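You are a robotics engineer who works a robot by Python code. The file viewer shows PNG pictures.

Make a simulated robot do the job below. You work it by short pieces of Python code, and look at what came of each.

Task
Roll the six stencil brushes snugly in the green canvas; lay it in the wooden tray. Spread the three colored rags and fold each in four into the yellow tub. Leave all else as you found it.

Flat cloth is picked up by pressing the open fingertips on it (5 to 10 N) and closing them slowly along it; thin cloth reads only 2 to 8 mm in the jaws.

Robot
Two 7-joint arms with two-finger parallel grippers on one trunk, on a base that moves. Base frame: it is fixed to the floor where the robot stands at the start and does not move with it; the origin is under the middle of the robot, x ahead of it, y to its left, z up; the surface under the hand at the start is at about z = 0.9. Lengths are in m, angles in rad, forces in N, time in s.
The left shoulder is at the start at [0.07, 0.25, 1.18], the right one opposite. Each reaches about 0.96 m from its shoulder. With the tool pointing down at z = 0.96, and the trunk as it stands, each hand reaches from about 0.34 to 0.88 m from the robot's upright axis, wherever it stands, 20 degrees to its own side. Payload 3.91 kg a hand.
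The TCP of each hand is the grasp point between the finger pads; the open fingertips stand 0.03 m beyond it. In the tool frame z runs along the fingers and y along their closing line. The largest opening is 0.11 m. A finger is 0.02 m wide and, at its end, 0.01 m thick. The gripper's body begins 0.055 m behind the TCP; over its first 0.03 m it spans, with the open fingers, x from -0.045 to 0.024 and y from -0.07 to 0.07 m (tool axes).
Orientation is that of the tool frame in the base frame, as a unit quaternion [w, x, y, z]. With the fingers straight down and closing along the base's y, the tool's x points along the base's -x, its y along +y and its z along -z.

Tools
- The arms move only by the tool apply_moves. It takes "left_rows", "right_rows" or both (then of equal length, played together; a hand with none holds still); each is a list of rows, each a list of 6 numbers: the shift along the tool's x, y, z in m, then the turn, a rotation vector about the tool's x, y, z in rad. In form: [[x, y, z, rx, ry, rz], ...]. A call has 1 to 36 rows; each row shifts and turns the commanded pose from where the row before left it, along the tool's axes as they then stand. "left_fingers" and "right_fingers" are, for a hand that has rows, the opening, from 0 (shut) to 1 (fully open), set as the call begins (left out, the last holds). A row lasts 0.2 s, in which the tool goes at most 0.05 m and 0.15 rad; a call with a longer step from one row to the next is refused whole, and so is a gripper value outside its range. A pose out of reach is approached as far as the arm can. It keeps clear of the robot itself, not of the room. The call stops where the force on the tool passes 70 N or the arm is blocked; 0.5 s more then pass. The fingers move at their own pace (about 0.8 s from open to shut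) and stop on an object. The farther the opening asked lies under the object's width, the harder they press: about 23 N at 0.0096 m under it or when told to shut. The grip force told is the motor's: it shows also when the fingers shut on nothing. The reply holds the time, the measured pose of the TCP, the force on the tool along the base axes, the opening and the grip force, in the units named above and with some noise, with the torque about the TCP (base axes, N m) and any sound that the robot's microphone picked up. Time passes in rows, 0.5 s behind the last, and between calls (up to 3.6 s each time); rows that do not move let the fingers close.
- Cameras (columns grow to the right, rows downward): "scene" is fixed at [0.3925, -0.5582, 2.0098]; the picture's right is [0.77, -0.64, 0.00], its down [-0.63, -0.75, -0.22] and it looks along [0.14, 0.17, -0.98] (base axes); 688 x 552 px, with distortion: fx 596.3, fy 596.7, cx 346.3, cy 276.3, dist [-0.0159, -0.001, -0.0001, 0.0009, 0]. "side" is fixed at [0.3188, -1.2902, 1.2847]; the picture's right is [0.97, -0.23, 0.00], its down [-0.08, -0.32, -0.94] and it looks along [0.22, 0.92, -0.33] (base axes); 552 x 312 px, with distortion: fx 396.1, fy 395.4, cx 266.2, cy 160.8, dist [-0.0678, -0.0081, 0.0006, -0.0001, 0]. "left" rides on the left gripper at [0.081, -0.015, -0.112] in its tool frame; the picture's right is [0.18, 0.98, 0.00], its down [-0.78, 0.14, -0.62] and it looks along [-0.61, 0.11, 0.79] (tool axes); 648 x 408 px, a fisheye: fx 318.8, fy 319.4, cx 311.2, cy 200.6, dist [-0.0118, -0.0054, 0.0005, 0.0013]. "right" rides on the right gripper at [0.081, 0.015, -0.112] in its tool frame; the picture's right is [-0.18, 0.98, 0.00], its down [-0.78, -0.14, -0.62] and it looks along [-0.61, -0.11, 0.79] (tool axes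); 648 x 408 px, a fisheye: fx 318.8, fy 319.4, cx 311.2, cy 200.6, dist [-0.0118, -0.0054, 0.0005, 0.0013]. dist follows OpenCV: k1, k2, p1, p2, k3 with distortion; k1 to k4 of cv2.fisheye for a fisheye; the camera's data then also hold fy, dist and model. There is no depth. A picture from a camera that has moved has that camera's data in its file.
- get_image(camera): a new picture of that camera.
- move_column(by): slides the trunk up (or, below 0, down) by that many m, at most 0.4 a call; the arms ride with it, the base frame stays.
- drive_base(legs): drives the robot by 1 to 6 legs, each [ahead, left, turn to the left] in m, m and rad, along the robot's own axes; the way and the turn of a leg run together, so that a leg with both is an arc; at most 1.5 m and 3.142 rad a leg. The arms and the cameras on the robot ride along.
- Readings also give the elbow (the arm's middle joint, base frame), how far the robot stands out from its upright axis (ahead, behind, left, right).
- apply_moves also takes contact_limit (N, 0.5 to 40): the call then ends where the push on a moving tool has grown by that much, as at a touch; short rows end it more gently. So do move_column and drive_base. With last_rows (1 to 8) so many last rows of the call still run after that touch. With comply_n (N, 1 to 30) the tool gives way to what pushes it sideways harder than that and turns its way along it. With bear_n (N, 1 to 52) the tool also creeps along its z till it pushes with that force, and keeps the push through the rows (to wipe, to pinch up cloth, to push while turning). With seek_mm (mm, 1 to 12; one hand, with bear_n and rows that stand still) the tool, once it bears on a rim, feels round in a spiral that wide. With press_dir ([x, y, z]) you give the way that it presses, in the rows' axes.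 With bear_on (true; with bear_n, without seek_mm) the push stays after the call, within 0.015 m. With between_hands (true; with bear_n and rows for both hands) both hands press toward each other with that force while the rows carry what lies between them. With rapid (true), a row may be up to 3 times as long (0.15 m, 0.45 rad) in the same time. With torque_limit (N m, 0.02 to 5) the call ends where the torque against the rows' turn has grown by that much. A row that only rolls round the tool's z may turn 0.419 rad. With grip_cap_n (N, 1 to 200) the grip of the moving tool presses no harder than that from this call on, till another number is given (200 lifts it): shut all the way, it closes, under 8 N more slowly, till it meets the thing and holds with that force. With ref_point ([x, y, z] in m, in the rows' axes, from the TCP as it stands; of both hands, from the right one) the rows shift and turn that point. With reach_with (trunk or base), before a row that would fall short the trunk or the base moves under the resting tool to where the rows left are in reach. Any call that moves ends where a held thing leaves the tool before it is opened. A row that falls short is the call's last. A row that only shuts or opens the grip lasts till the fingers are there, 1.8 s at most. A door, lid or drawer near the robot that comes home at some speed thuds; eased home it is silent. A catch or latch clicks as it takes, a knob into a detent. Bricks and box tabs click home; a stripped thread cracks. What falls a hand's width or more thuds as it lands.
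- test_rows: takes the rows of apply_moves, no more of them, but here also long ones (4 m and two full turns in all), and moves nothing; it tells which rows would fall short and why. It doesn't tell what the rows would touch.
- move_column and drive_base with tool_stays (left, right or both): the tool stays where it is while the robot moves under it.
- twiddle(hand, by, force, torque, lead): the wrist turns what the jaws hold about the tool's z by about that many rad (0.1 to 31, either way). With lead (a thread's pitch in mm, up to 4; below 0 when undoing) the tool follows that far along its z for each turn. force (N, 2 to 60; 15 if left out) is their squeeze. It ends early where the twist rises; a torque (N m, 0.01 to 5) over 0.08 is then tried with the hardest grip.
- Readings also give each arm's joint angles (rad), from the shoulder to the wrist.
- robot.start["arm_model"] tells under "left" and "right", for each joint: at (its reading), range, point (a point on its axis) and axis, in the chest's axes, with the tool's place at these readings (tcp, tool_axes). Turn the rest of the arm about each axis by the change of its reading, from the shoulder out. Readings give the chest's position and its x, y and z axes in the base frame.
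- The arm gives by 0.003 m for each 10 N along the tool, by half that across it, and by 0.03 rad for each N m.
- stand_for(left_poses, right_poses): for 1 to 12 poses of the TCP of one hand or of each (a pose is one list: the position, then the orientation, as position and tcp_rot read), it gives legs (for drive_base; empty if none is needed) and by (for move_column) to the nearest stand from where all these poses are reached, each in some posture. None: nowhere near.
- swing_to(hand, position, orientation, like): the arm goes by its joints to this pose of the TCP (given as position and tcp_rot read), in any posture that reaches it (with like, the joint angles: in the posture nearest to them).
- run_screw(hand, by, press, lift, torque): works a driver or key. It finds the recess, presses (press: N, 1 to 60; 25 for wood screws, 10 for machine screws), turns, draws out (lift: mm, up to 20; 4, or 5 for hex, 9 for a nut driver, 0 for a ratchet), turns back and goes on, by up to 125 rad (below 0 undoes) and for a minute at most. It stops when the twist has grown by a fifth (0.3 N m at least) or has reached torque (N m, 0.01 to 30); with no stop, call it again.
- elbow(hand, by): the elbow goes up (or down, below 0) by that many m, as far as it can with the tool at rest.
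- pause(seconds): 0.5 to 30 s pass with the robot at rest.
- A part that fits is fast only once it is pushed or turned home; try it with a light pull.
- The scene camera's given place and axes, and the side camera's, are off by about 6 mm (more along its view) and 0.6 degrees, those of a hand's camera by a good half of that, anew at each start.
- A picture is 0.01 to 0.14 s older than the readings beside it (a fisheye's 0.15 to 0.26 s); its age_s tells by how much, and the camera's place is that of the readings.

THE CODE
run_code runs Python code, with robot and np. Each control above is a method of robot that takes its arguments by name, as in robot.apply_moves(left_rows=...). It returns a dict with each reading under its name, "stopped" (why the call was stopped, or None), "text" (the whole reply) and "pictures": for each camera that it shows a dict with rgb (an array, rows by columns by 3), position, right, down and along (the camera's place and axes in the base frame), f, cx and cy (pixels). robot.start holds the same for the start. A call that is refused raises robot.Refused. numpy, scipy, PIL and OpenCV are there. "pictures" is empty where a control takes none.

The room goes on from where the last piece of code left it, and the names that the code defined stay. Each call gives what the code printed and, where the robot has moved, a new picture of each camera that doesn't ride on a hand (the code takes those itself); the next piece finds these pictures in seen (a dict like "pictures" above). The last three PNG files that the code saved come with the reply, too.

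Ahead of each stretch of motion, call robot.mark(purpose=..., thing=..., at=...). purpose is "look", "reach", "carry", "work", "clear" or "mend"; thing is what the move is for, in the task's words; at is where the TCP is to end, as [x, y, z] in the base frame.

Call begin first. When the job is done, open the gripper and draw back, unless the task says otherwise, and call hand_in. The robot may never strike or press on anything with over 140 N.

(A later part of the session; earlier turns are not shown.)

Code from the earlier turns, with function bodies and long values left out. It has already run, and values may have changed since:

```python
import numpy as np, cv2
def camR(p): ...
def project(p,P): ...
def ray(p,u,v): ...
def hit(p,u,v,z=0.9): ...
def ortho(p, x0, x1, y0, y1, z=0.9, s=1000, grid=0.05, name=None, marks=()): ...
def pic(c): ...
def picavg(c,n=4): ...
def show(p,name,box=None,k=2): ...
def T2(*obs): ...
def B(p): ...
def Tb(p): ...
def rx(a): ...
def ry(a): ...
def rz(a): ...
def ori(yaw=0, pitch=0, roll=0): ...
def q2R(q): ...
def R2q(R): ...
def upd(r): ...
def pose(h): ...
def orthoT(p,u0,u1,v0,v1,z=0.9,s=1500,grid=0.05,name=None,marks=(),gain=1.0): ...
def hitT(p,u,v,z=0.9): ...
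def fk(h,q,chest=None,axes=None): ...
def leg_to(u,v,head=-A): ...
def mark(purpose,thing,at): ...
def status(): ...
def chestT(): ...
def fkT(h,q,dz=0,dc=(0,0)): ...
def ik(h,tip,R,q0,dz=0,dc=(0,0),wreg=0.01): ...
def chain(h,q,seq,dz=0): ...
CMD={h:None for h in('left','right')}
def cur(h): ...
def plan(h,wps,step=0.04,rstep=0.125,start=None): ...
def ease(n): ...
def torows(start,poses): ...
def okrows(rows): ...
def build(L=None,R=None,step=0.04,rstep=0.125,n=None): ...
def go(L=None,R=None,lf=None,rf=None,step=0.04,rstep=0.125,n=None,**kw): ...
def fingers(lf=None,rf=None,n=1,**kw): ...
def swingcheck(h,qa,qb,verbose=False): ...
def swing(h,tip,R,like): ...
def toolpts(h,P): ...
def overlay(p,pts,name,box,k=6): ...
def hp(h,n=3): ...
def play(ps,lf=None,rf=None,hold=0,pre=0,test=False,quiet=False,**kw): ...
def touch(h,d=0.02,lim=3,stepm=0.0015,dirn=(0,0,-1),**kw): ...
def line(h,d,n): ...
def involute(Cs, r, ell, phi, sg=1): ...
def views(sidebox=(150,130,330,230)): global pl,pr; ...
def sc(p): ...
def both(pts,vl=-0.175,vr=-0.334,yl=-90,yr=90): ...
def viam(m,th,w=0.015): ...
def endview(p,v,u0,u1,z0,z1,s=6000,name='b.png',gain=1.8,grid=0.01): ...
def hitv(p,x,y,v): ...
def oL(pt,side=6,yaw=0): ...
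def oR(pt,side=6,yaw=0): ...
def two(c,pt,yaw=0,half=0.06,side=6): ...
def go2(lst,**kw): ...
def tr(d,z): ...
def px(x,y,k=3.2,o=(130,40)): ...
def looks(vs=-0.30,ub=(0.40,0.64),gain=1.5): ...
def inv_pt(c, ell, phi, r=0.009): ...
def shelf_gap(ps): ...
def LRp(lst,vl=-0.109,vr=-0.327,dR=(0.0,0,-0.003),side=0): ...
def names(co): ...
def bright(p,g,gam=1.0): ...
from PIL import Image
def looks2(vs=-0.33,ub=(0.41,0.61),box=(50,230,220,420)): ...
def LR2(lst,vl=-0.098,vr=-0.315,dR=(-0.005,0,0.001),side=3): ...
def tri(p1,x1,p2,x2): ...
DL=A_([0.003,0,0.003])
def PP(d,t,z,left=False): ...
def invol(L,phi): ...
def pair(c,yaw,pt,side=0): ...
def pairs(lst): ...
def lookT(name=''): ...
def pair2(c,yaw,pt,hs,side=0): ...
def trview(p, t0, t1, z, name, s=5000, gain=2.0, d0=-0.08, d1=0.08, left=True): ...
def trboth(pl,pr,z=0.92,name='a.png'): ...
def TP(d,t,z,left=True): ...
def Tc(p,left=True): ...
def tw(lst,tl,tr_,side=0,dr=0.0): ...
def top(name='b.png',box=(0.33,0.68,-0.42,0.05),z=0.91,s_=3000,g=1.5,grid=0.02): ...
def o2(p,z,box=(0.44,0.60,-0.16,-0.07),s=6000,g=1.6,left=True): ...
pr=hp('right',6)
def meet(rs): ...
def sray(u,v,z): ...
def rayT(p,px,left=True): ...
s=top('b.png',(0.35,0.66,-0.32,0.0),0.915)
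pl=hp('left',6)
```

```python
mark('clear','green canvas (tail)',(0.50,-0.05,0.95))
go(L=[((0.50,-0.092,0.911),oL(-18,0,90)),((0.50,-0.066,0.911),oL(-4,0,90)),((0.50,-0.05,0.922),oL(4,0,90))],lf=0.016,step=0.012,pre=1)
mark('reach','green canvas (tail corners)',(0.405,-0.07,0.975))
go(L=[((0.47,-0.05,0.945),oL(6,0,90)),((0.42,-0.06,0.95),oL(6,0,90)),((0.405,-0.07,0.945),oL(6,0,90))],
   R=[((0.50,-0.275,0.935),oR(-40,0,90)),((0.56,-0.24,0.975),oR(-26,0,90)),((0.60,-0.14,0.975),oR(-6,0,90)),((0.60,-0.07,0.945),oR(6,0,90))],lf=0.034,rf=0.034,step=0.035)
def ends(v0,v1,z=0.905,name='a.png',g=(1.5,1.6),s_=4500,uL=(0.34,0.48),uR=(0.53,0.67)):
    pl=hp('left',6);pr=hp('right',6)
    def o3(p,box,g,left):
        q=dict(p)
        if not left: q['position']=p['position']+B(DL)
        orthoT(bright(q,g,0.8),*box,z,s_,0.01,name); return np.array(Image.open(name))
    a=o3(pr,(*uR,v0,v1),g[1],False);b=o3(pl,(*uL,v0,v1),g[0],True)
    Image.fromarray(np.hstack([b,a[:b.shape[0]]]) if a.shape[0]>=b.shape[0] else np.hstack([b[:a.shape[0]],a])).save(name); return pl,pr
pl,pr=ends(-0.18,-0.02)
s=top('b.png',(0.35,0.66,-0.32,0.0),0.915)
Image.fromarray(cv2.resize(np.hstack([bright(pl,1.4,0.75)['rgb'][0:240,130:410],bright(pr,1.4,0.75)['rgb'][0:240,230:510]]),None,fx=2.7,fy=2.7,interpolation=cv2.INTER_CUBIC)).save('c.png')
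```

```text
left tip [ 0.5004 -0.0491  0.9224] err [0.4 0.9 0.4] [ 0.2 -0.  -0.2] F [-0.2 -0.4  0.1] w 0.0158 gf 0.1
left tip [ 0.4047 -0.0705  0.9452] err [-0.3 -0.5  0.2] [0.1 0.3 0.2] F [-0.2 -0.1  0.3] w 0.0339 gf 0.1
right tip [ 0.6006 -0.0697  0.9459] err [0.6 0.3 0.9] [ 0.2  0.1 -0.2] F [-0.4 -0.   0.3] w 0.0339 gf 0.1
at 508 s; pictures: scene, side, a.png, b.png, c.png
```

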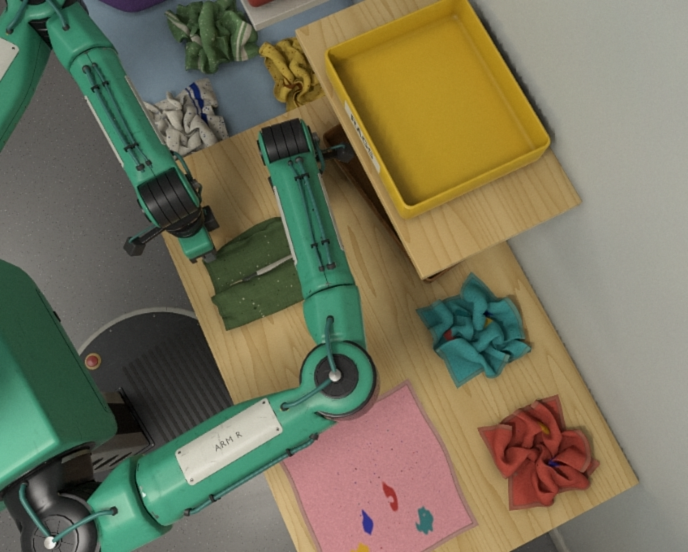

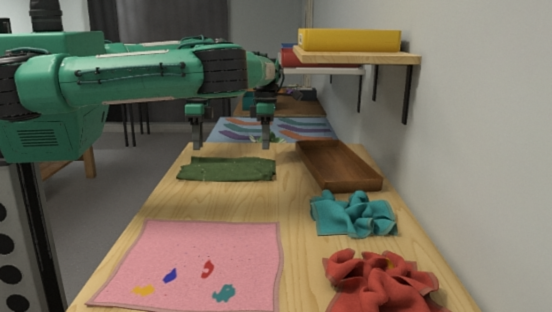

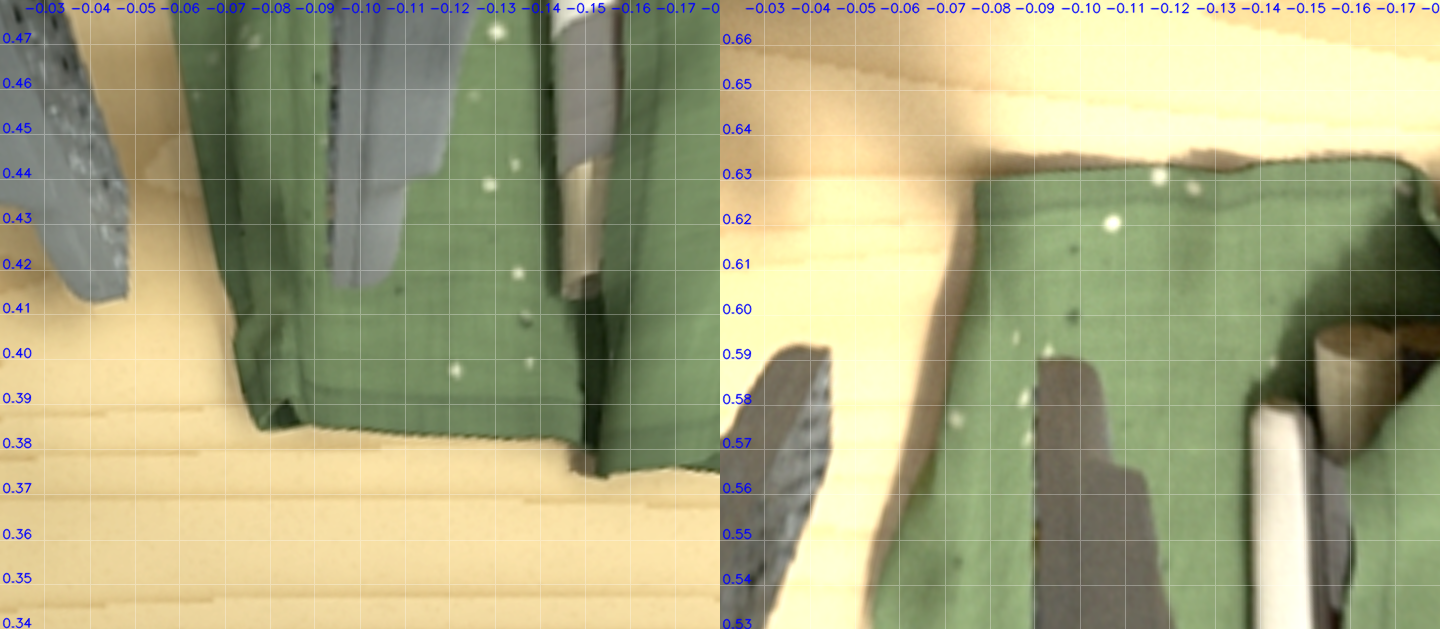

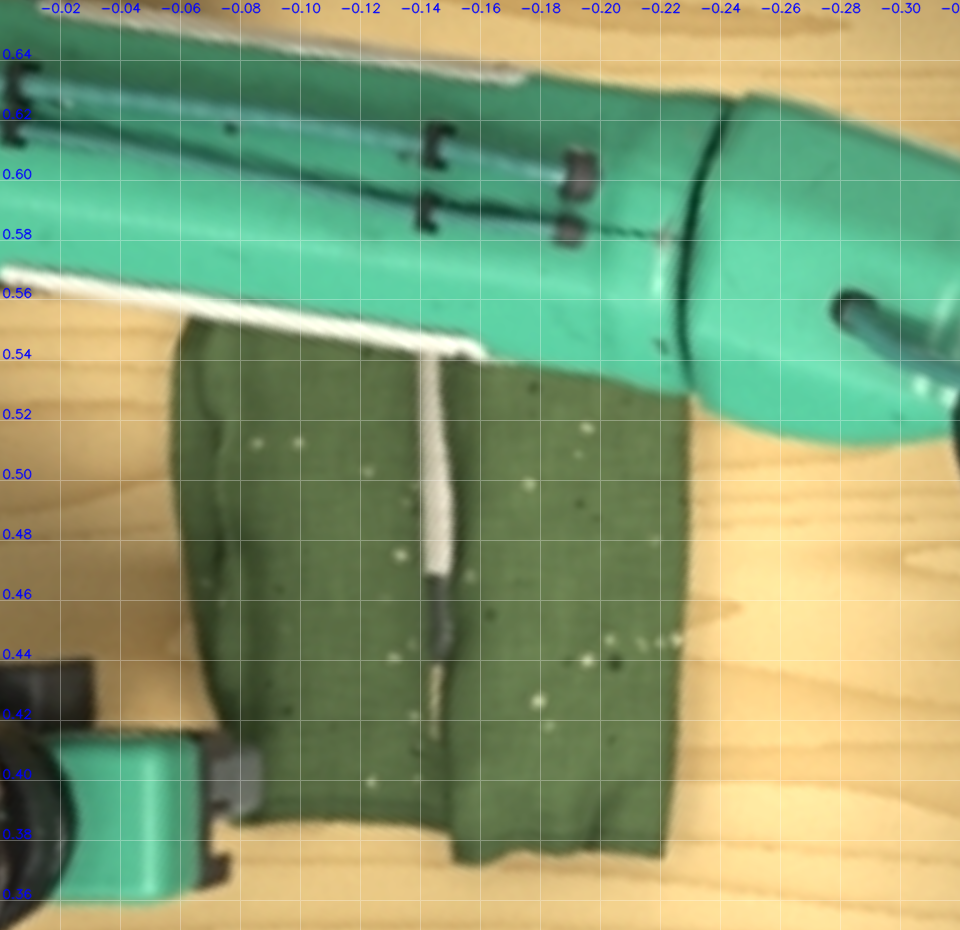

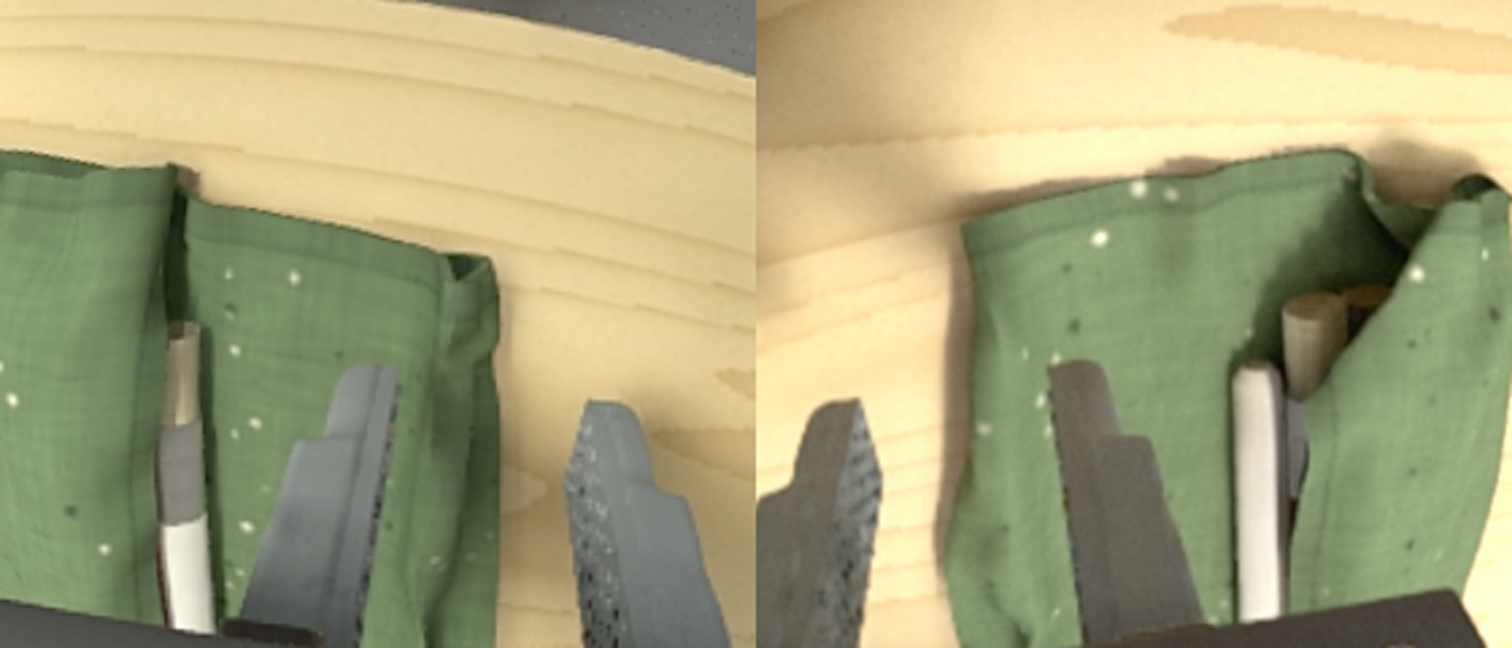

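```python
pl=hp('left',8);pr=hp('right',8)
show(bright(pl,1.4,0.8),'a.png',(20,0,340,260),4.5)
show(bright(pr,1.5,0.8),'c.png',(310,0,630,260),4.5)
```

```text
at 508 s; pictures: a.png, c.png
```

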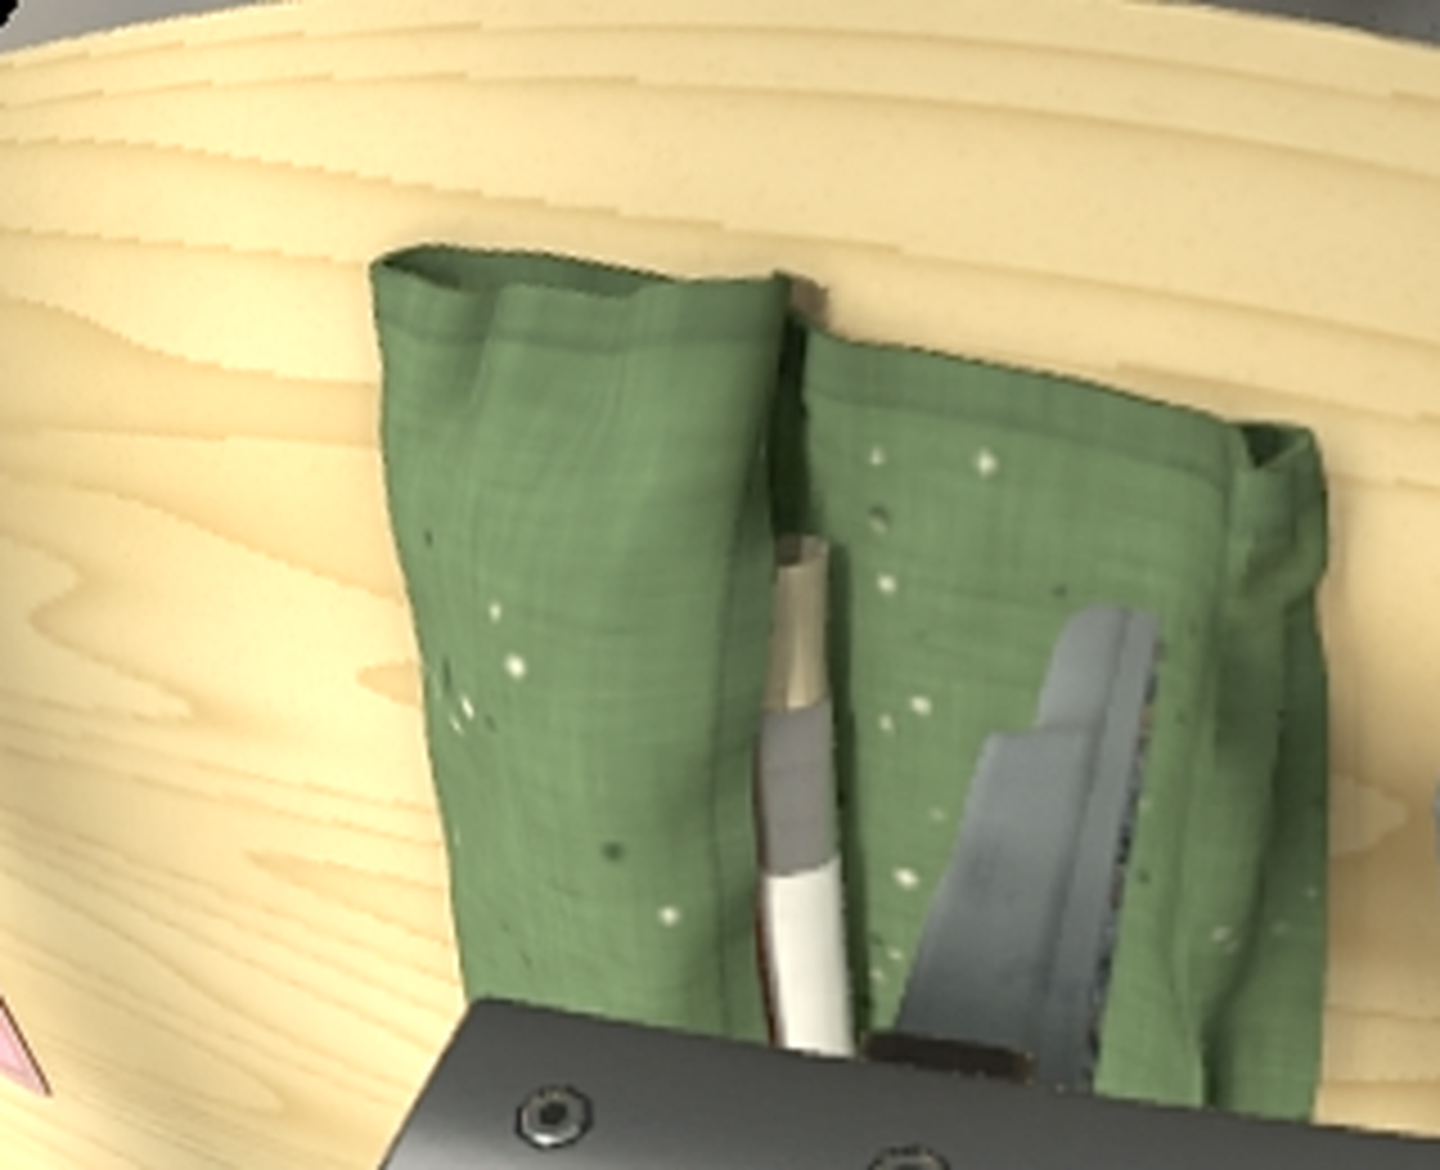

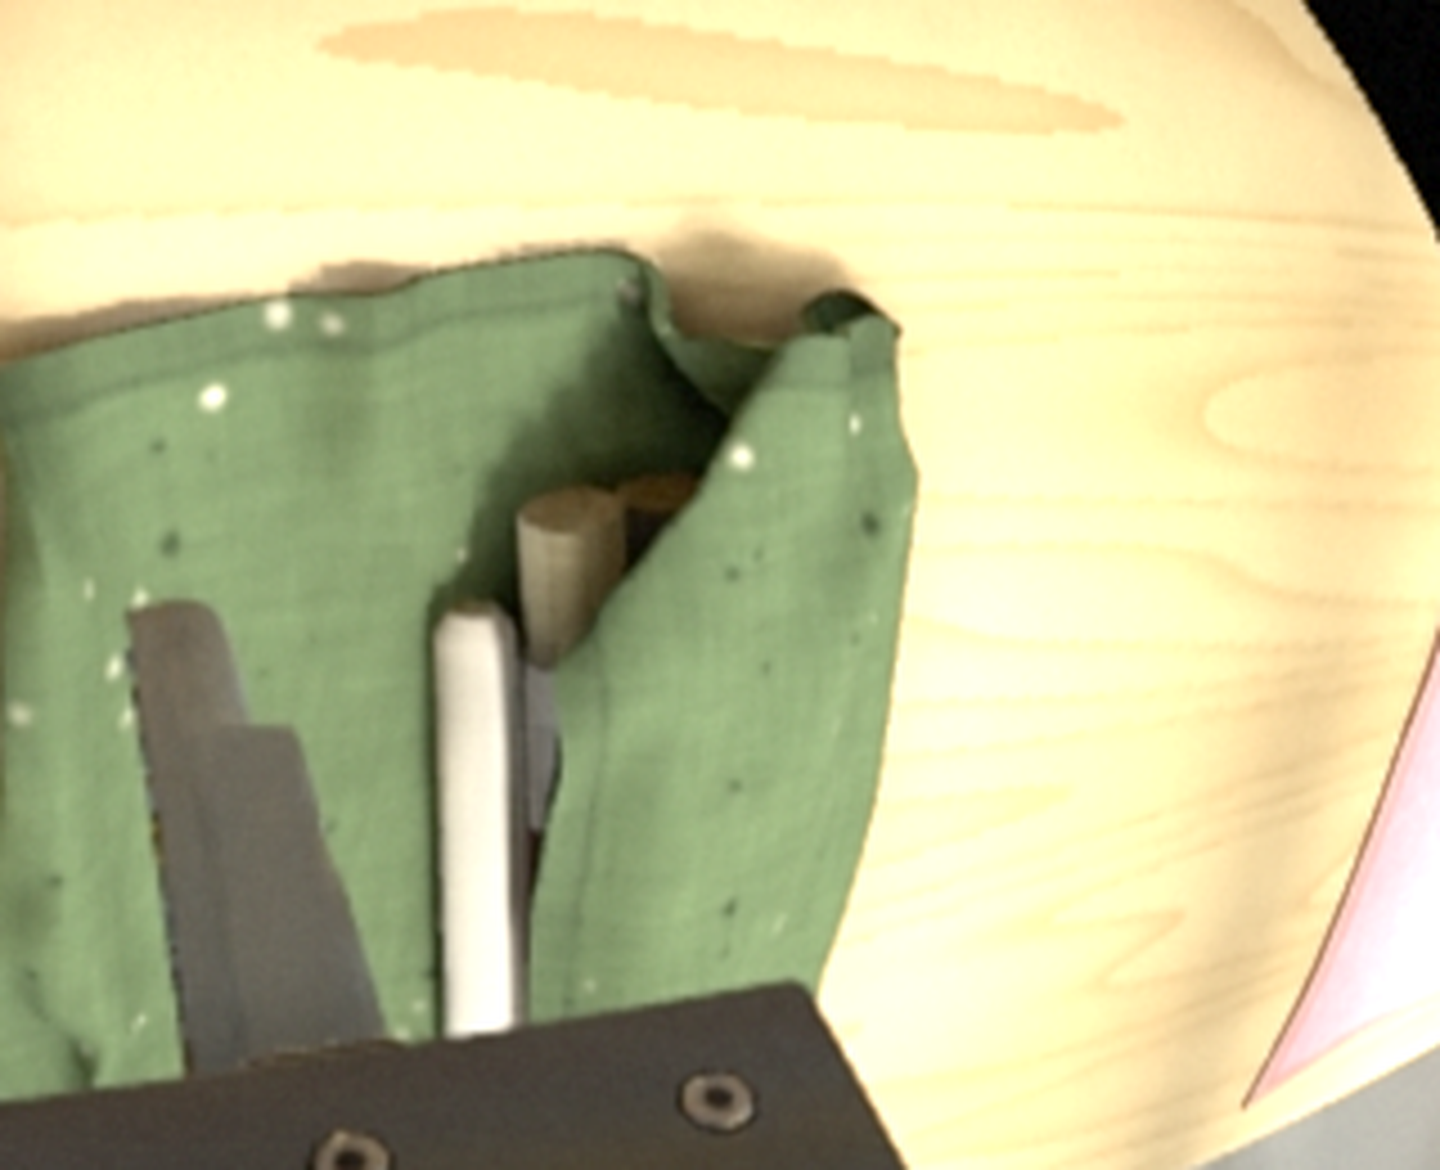

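```python
Lp=lambda x,y: rayT(pl,(20+x/4.5-.5,y/4.5-.5))
for nm,(su,sv),lp in [('D4',(0.468,-0.1565),(669,914)),('dk',(0.455,-0.1635),(613,851)),('w427',(0.4265,-0.1795),(515,664)),('w418',(0.4185,-0.183),(495,609)),('w440',(0.44,-0.1955),(467,706)),('dk413',(0.413,-0.204),(429,537)),('corner',(0.372,-0.151),(780,272)),('fold',(0.374,-0.222),(372,266)),('tail',(0.3995,-0.1235),(986,461))]:
    X,e=meet([Lp(*lp),sray(su,sv,0.915)]);print(nm,X.round(4),e)
```

```text
D4 [ 0.4684 -0.1615  0.9323] [0.0005, 0.0005]
dk [ 0.4558 -0.1689  0.935 ] [0.0003, 0.0003]
w427 [ 0.4275 -0.1842  0.9329] [0.0005, 0.0005]
w418 [ 0.4195 -0.1875  0.932 ] [0.0006, 0.0006]
w440 [ 0.4404 -0.1988  0.9277] [0.0006, 0.0006]
dk413 [ 0.4137 -0.2059  0.9234] [0.0001, 0.0001]
corner [ 0.3716 -0.1505  0.9129] [0.0002, 0.0002]
fold [ 0.3738 -0.2218  0.9138] [0.0, 0.0]
tail [ 0.398  -0.121   0.9049] [0.0007, 0.0007]
at 508 s; pictures: none, as the robot has not moved
```

```python
mark('reach','green canvas (inner flap corners)',(0.386,-0.152,0.942))
go(L=[((0.392,-0.12,0.947),oL(10,0,90)),((0.386,-0.150,0.936),oL(14,0,90))],
   R=[((0.607,-0.13,0.95),oR(10,0,90)),((0.610,-0.172,0.940),oR(14,0,90))],lf=0.024,rf=0.028,step=0.025)
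pl,pr=ends(-0.24,-0.10,0.92,uL=(0.35,0.45),uR=(0.56,0.66),s_=5200)
Image.fromarray(cv2.resize(np.hstack([bright(pl,1.5,0.75)['rgb'][50:220,210:400],bright(pr,1.6,0.75)['rgb'][50:220,230:420]]),None,fx=4,fy=4,interpolation=cv2.INTER_CUBIC)).save('c.png')
```

```text
left tip [ 0.3855 -0.1506  0.9364] err [-0.5 -0.6  0.4] [-0.1 -0.2  0. ] F [-0.3  0.2  0.4] w 0.0238 gf 0.1
right tip [ 0.6097 -0.1732  0.9393] err [-0.3 -1.2 -0.7] [ 0.1 -0.3  0.1] F [-0.1  0.2  0.2] w 0.028 gf 0.0
at 509 s; pictures: scene, side, a.png, c.png
```

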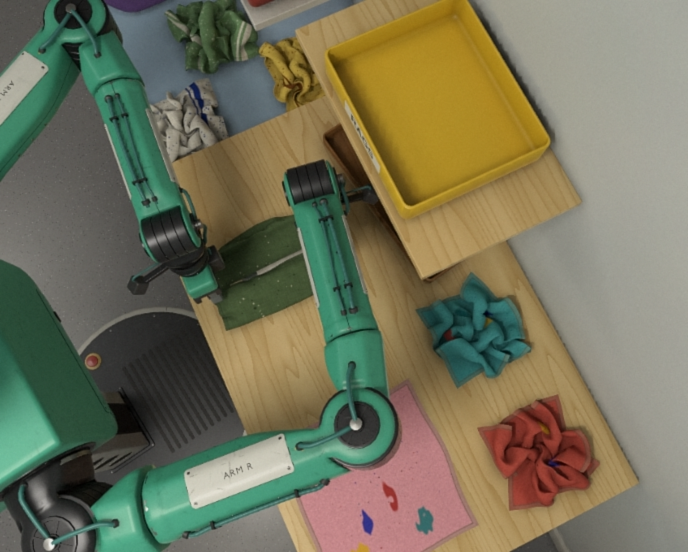

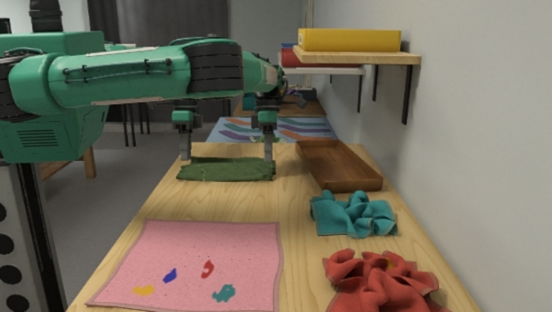

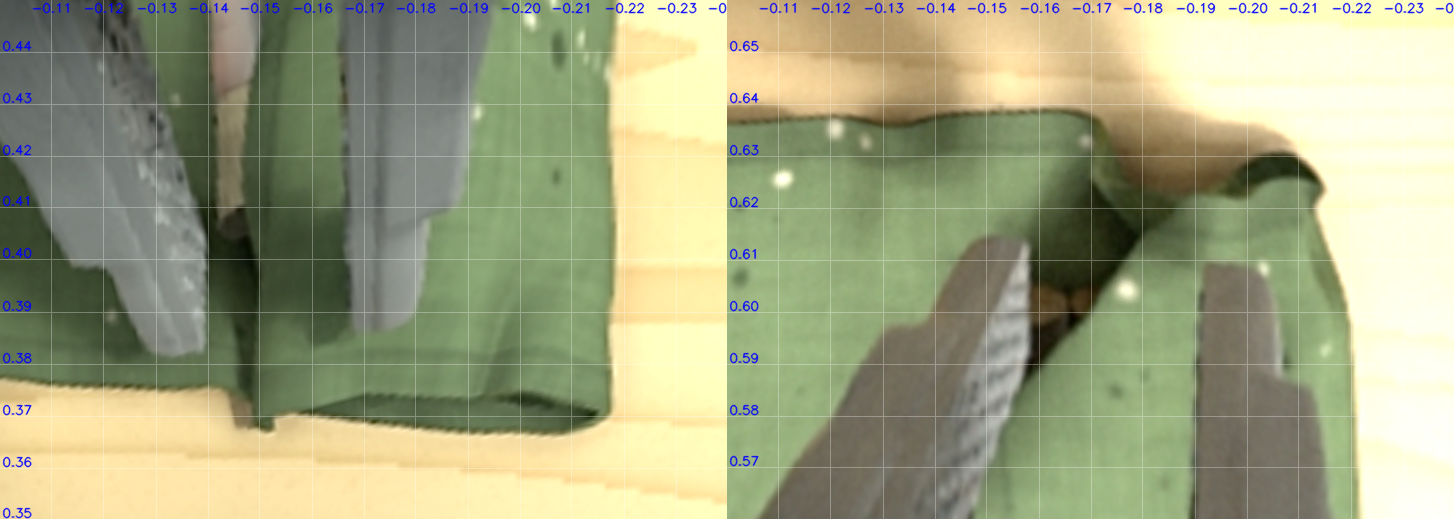

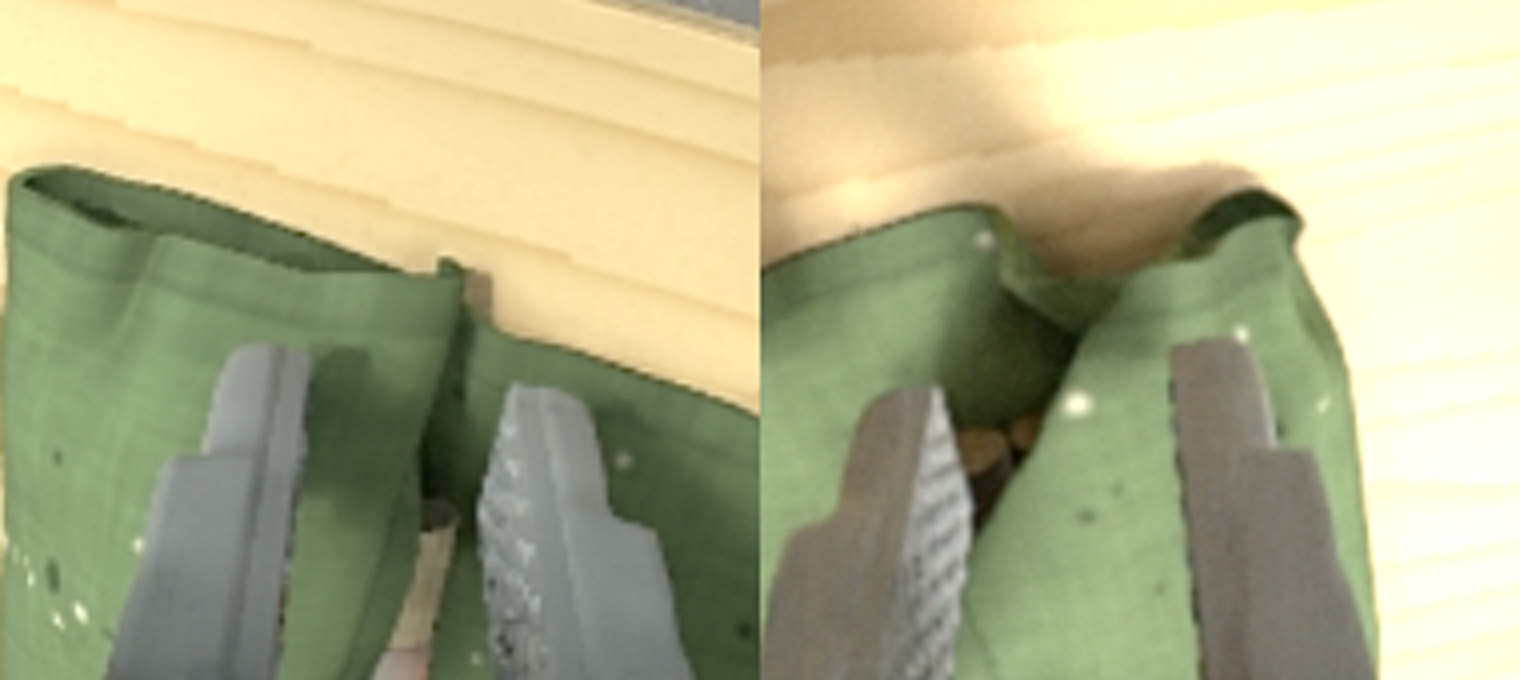

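```python
go(L=[((0.386,-0.151,0.912),oL(14,0,90))],R=[((0.611,-0.179,0.916),oR(14,0,90))],step=0.008)
pl=hp('left',6);pr=hp('right',6)
def zoom2(name='c.png',g=(1.5,1.6)):
    pl=hp('left',6);pr=hp('right',6)
    Image.fromarray(cv2.resize(np.hstack([bright(pl,g[0],0.75)['rgb'][60:230,215:405],bright(pr,g[1],0.75)['rgb'][60:230,225:415]]),None,fx=4,fy=4,interpolation=cv2.INTER_CUBIC)).save(name); return pl,pr
zoom2('a.png')
```

```text
left tip [ 0.387  -0.1506  0.9114] err [ 1.   0.4 -0.6] [-0.1 -0.2  0. ] F [-0.4 -0.2  0.5] w 0.0238 gf 0.1
right tip [ 0.6108 -0.1792  0.9165] err [-0.2 -0.2  0.5] [-0.4  0.   0.1] F [-0.3  0.4  0.5] w 0.028 gf 0.1
at 510 s; pictures: scene, side, a.png
```

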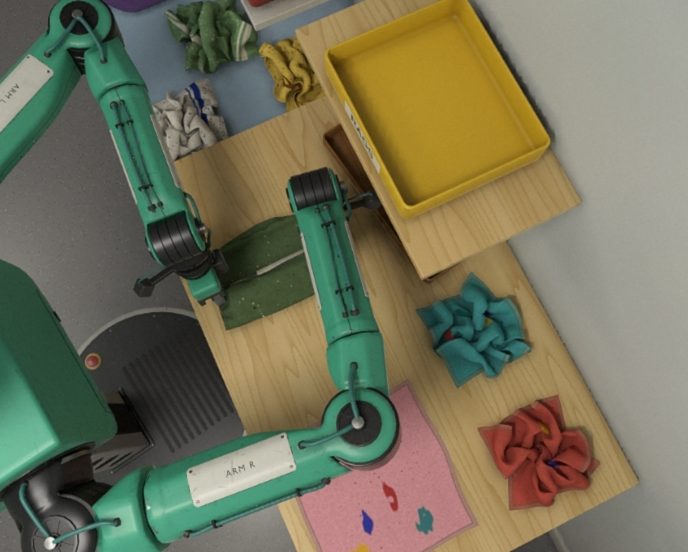

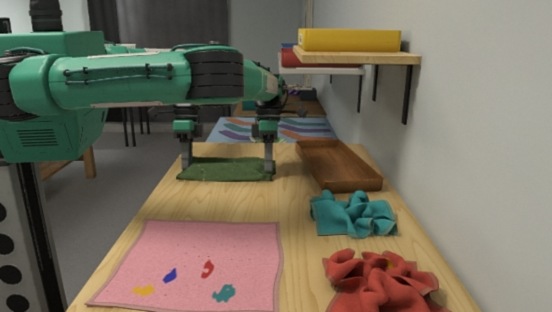

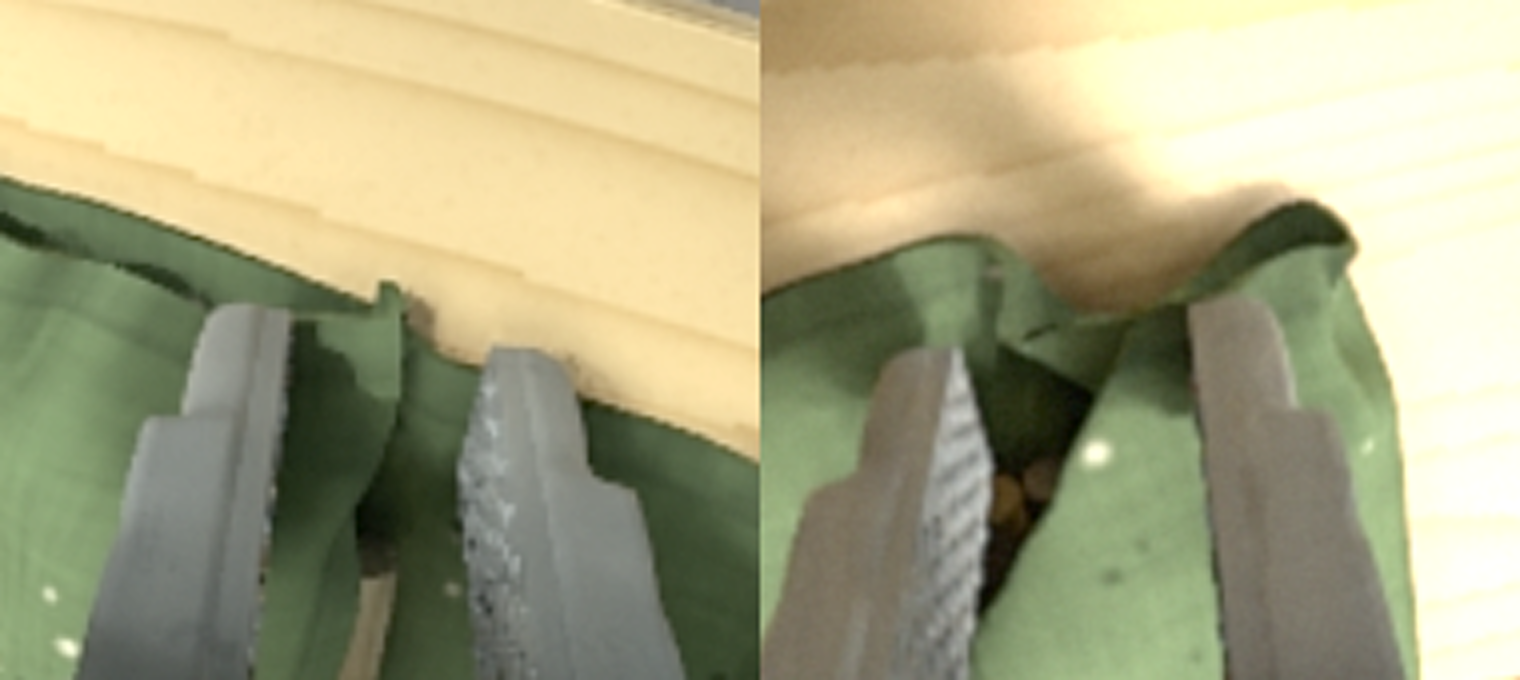

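```python
play({'left':line('left',(0,-0.008,0.0005),7),'right':line('right',(0,-0.008,0.001),7)},lf=0,rf=0,grip_cap_n=7.8,hold=4)
zoom2('b.png')
mark('work','green canvas (draw the inner flap tight)',(0.386,-0.13,0.945))
play({'left':line('left',(0,0.006,0.014),4),'right':line('right',(0,0.006,0.014),4)})
zoom2('a.png')
```

```text
left tip [ 0.3871 -0.1589  0.9118] err [ 0.1 -0.3 -0.1] [-0.   0.2 -0. ] F [-0.2  0.   0.6] w 0.0022 gf 7.3
right tip [ 0.6113 -0.1871  0.9176] err [0.5 0.1 0.1] [0.2 0.3 0.1] F [-0.2  0.5  0.4] w 0.0026 gf 7.5
left tip [ 0.3871 -0.1528  0.9263] err [0.1 0.1 0.5] [0. 0. 0.] F [-0.3 -0.1  0.4] w 0.0022 gf 8.0
right tip [ 0.6114 -0.1806  0.9314] err [ 0.   0.5 -0.2] [ 0.  -0.1 -0.1] F [-0.5  0.3  0.3] w 0.0026 gf 7.1
at 515 s; pictures: scene, side, b.png, a.png
```

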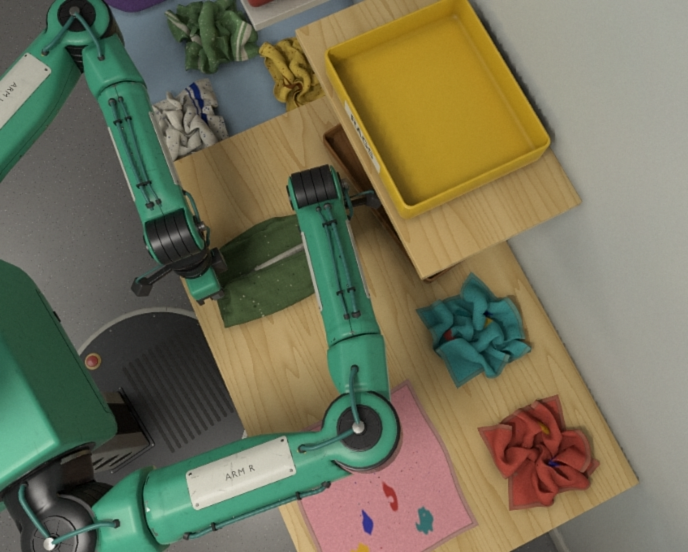

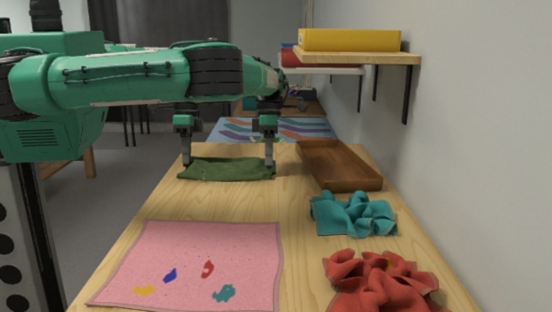

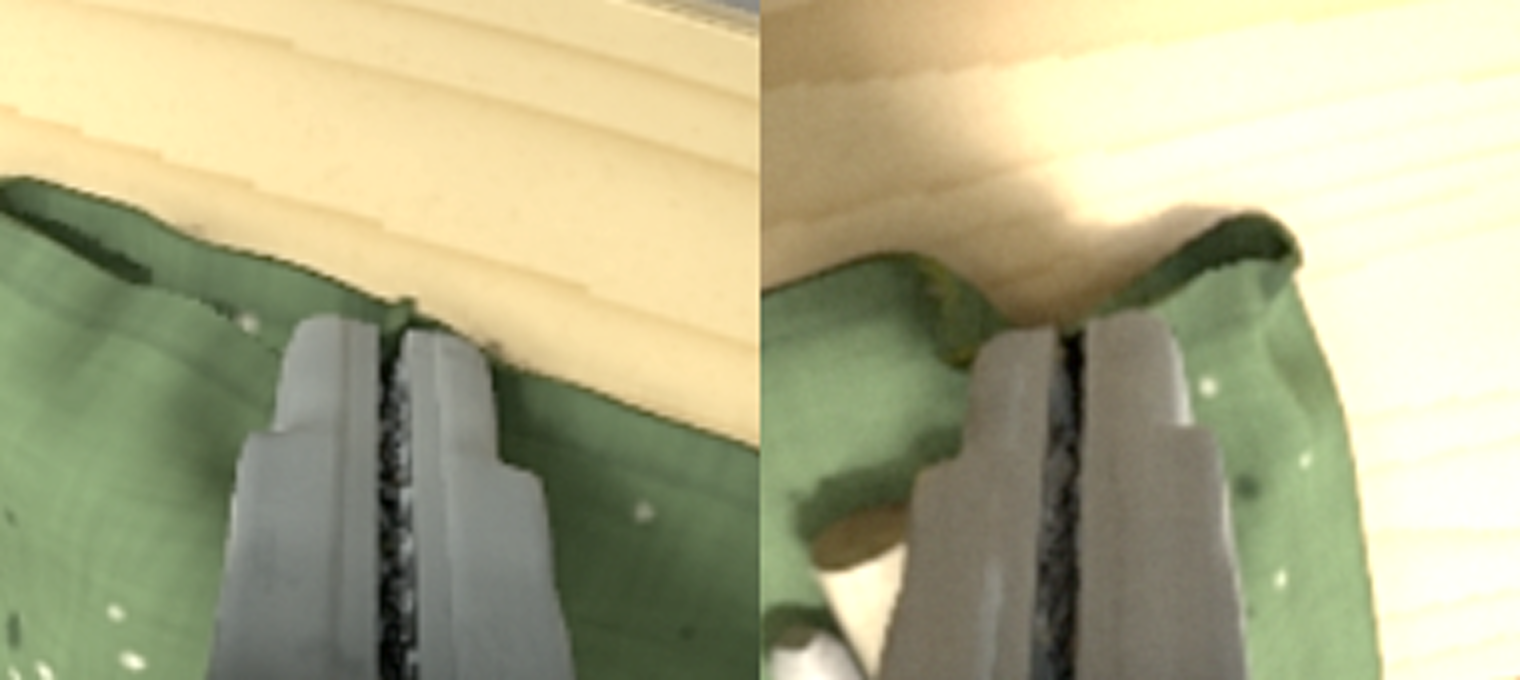

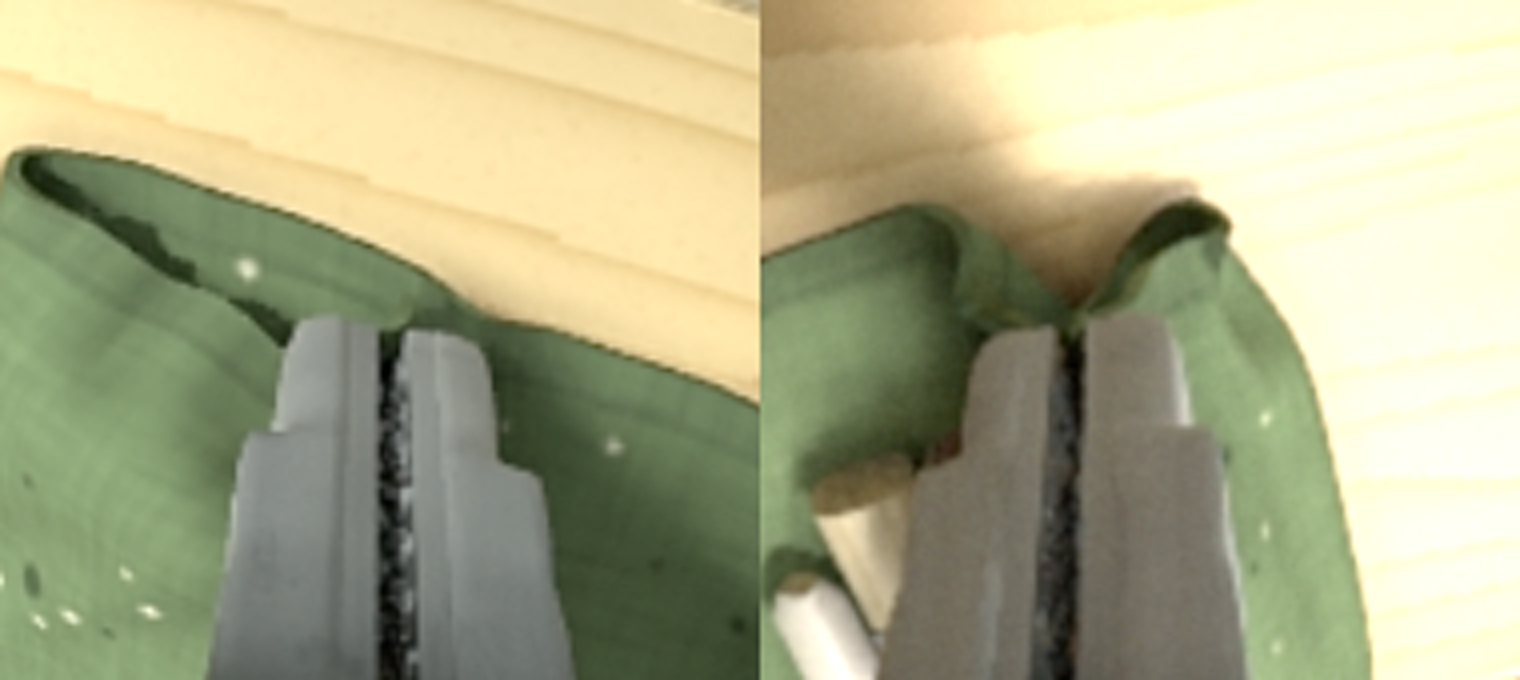

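```python
go(L=[((0.386,-0.138,0.934),oL(20,0,90))],R=[((0.613,-0.163,0.938),oR(20,0,90))],step=0.006)
zoom2('a.png')
s=top('b.png',(0.35,0.66,-0.28,-0.02),0.92)
sd=picavg('side',8); show(bright(sd,1.5,0.8),'c.png',(165,125,295,195),10)
```

```text
left tip [ 0.3864 -0.1374  0.9335] err [ 0.4  0.6 -0.5] [0.1 0.1 0. ] F [-0.1 -0.1  0. ] w 0.0022 gf 7.5
right tip [ 0.6129 -0.1632  0.9379] err [-0.1 -0.2 -0.1] [-0.1 -0.2  0.1] F [-0.2  0.3  0.2] w 0.0026 gf 7.7
at 516 s; pictures: scene, side, a.png, b.png, c.png
```

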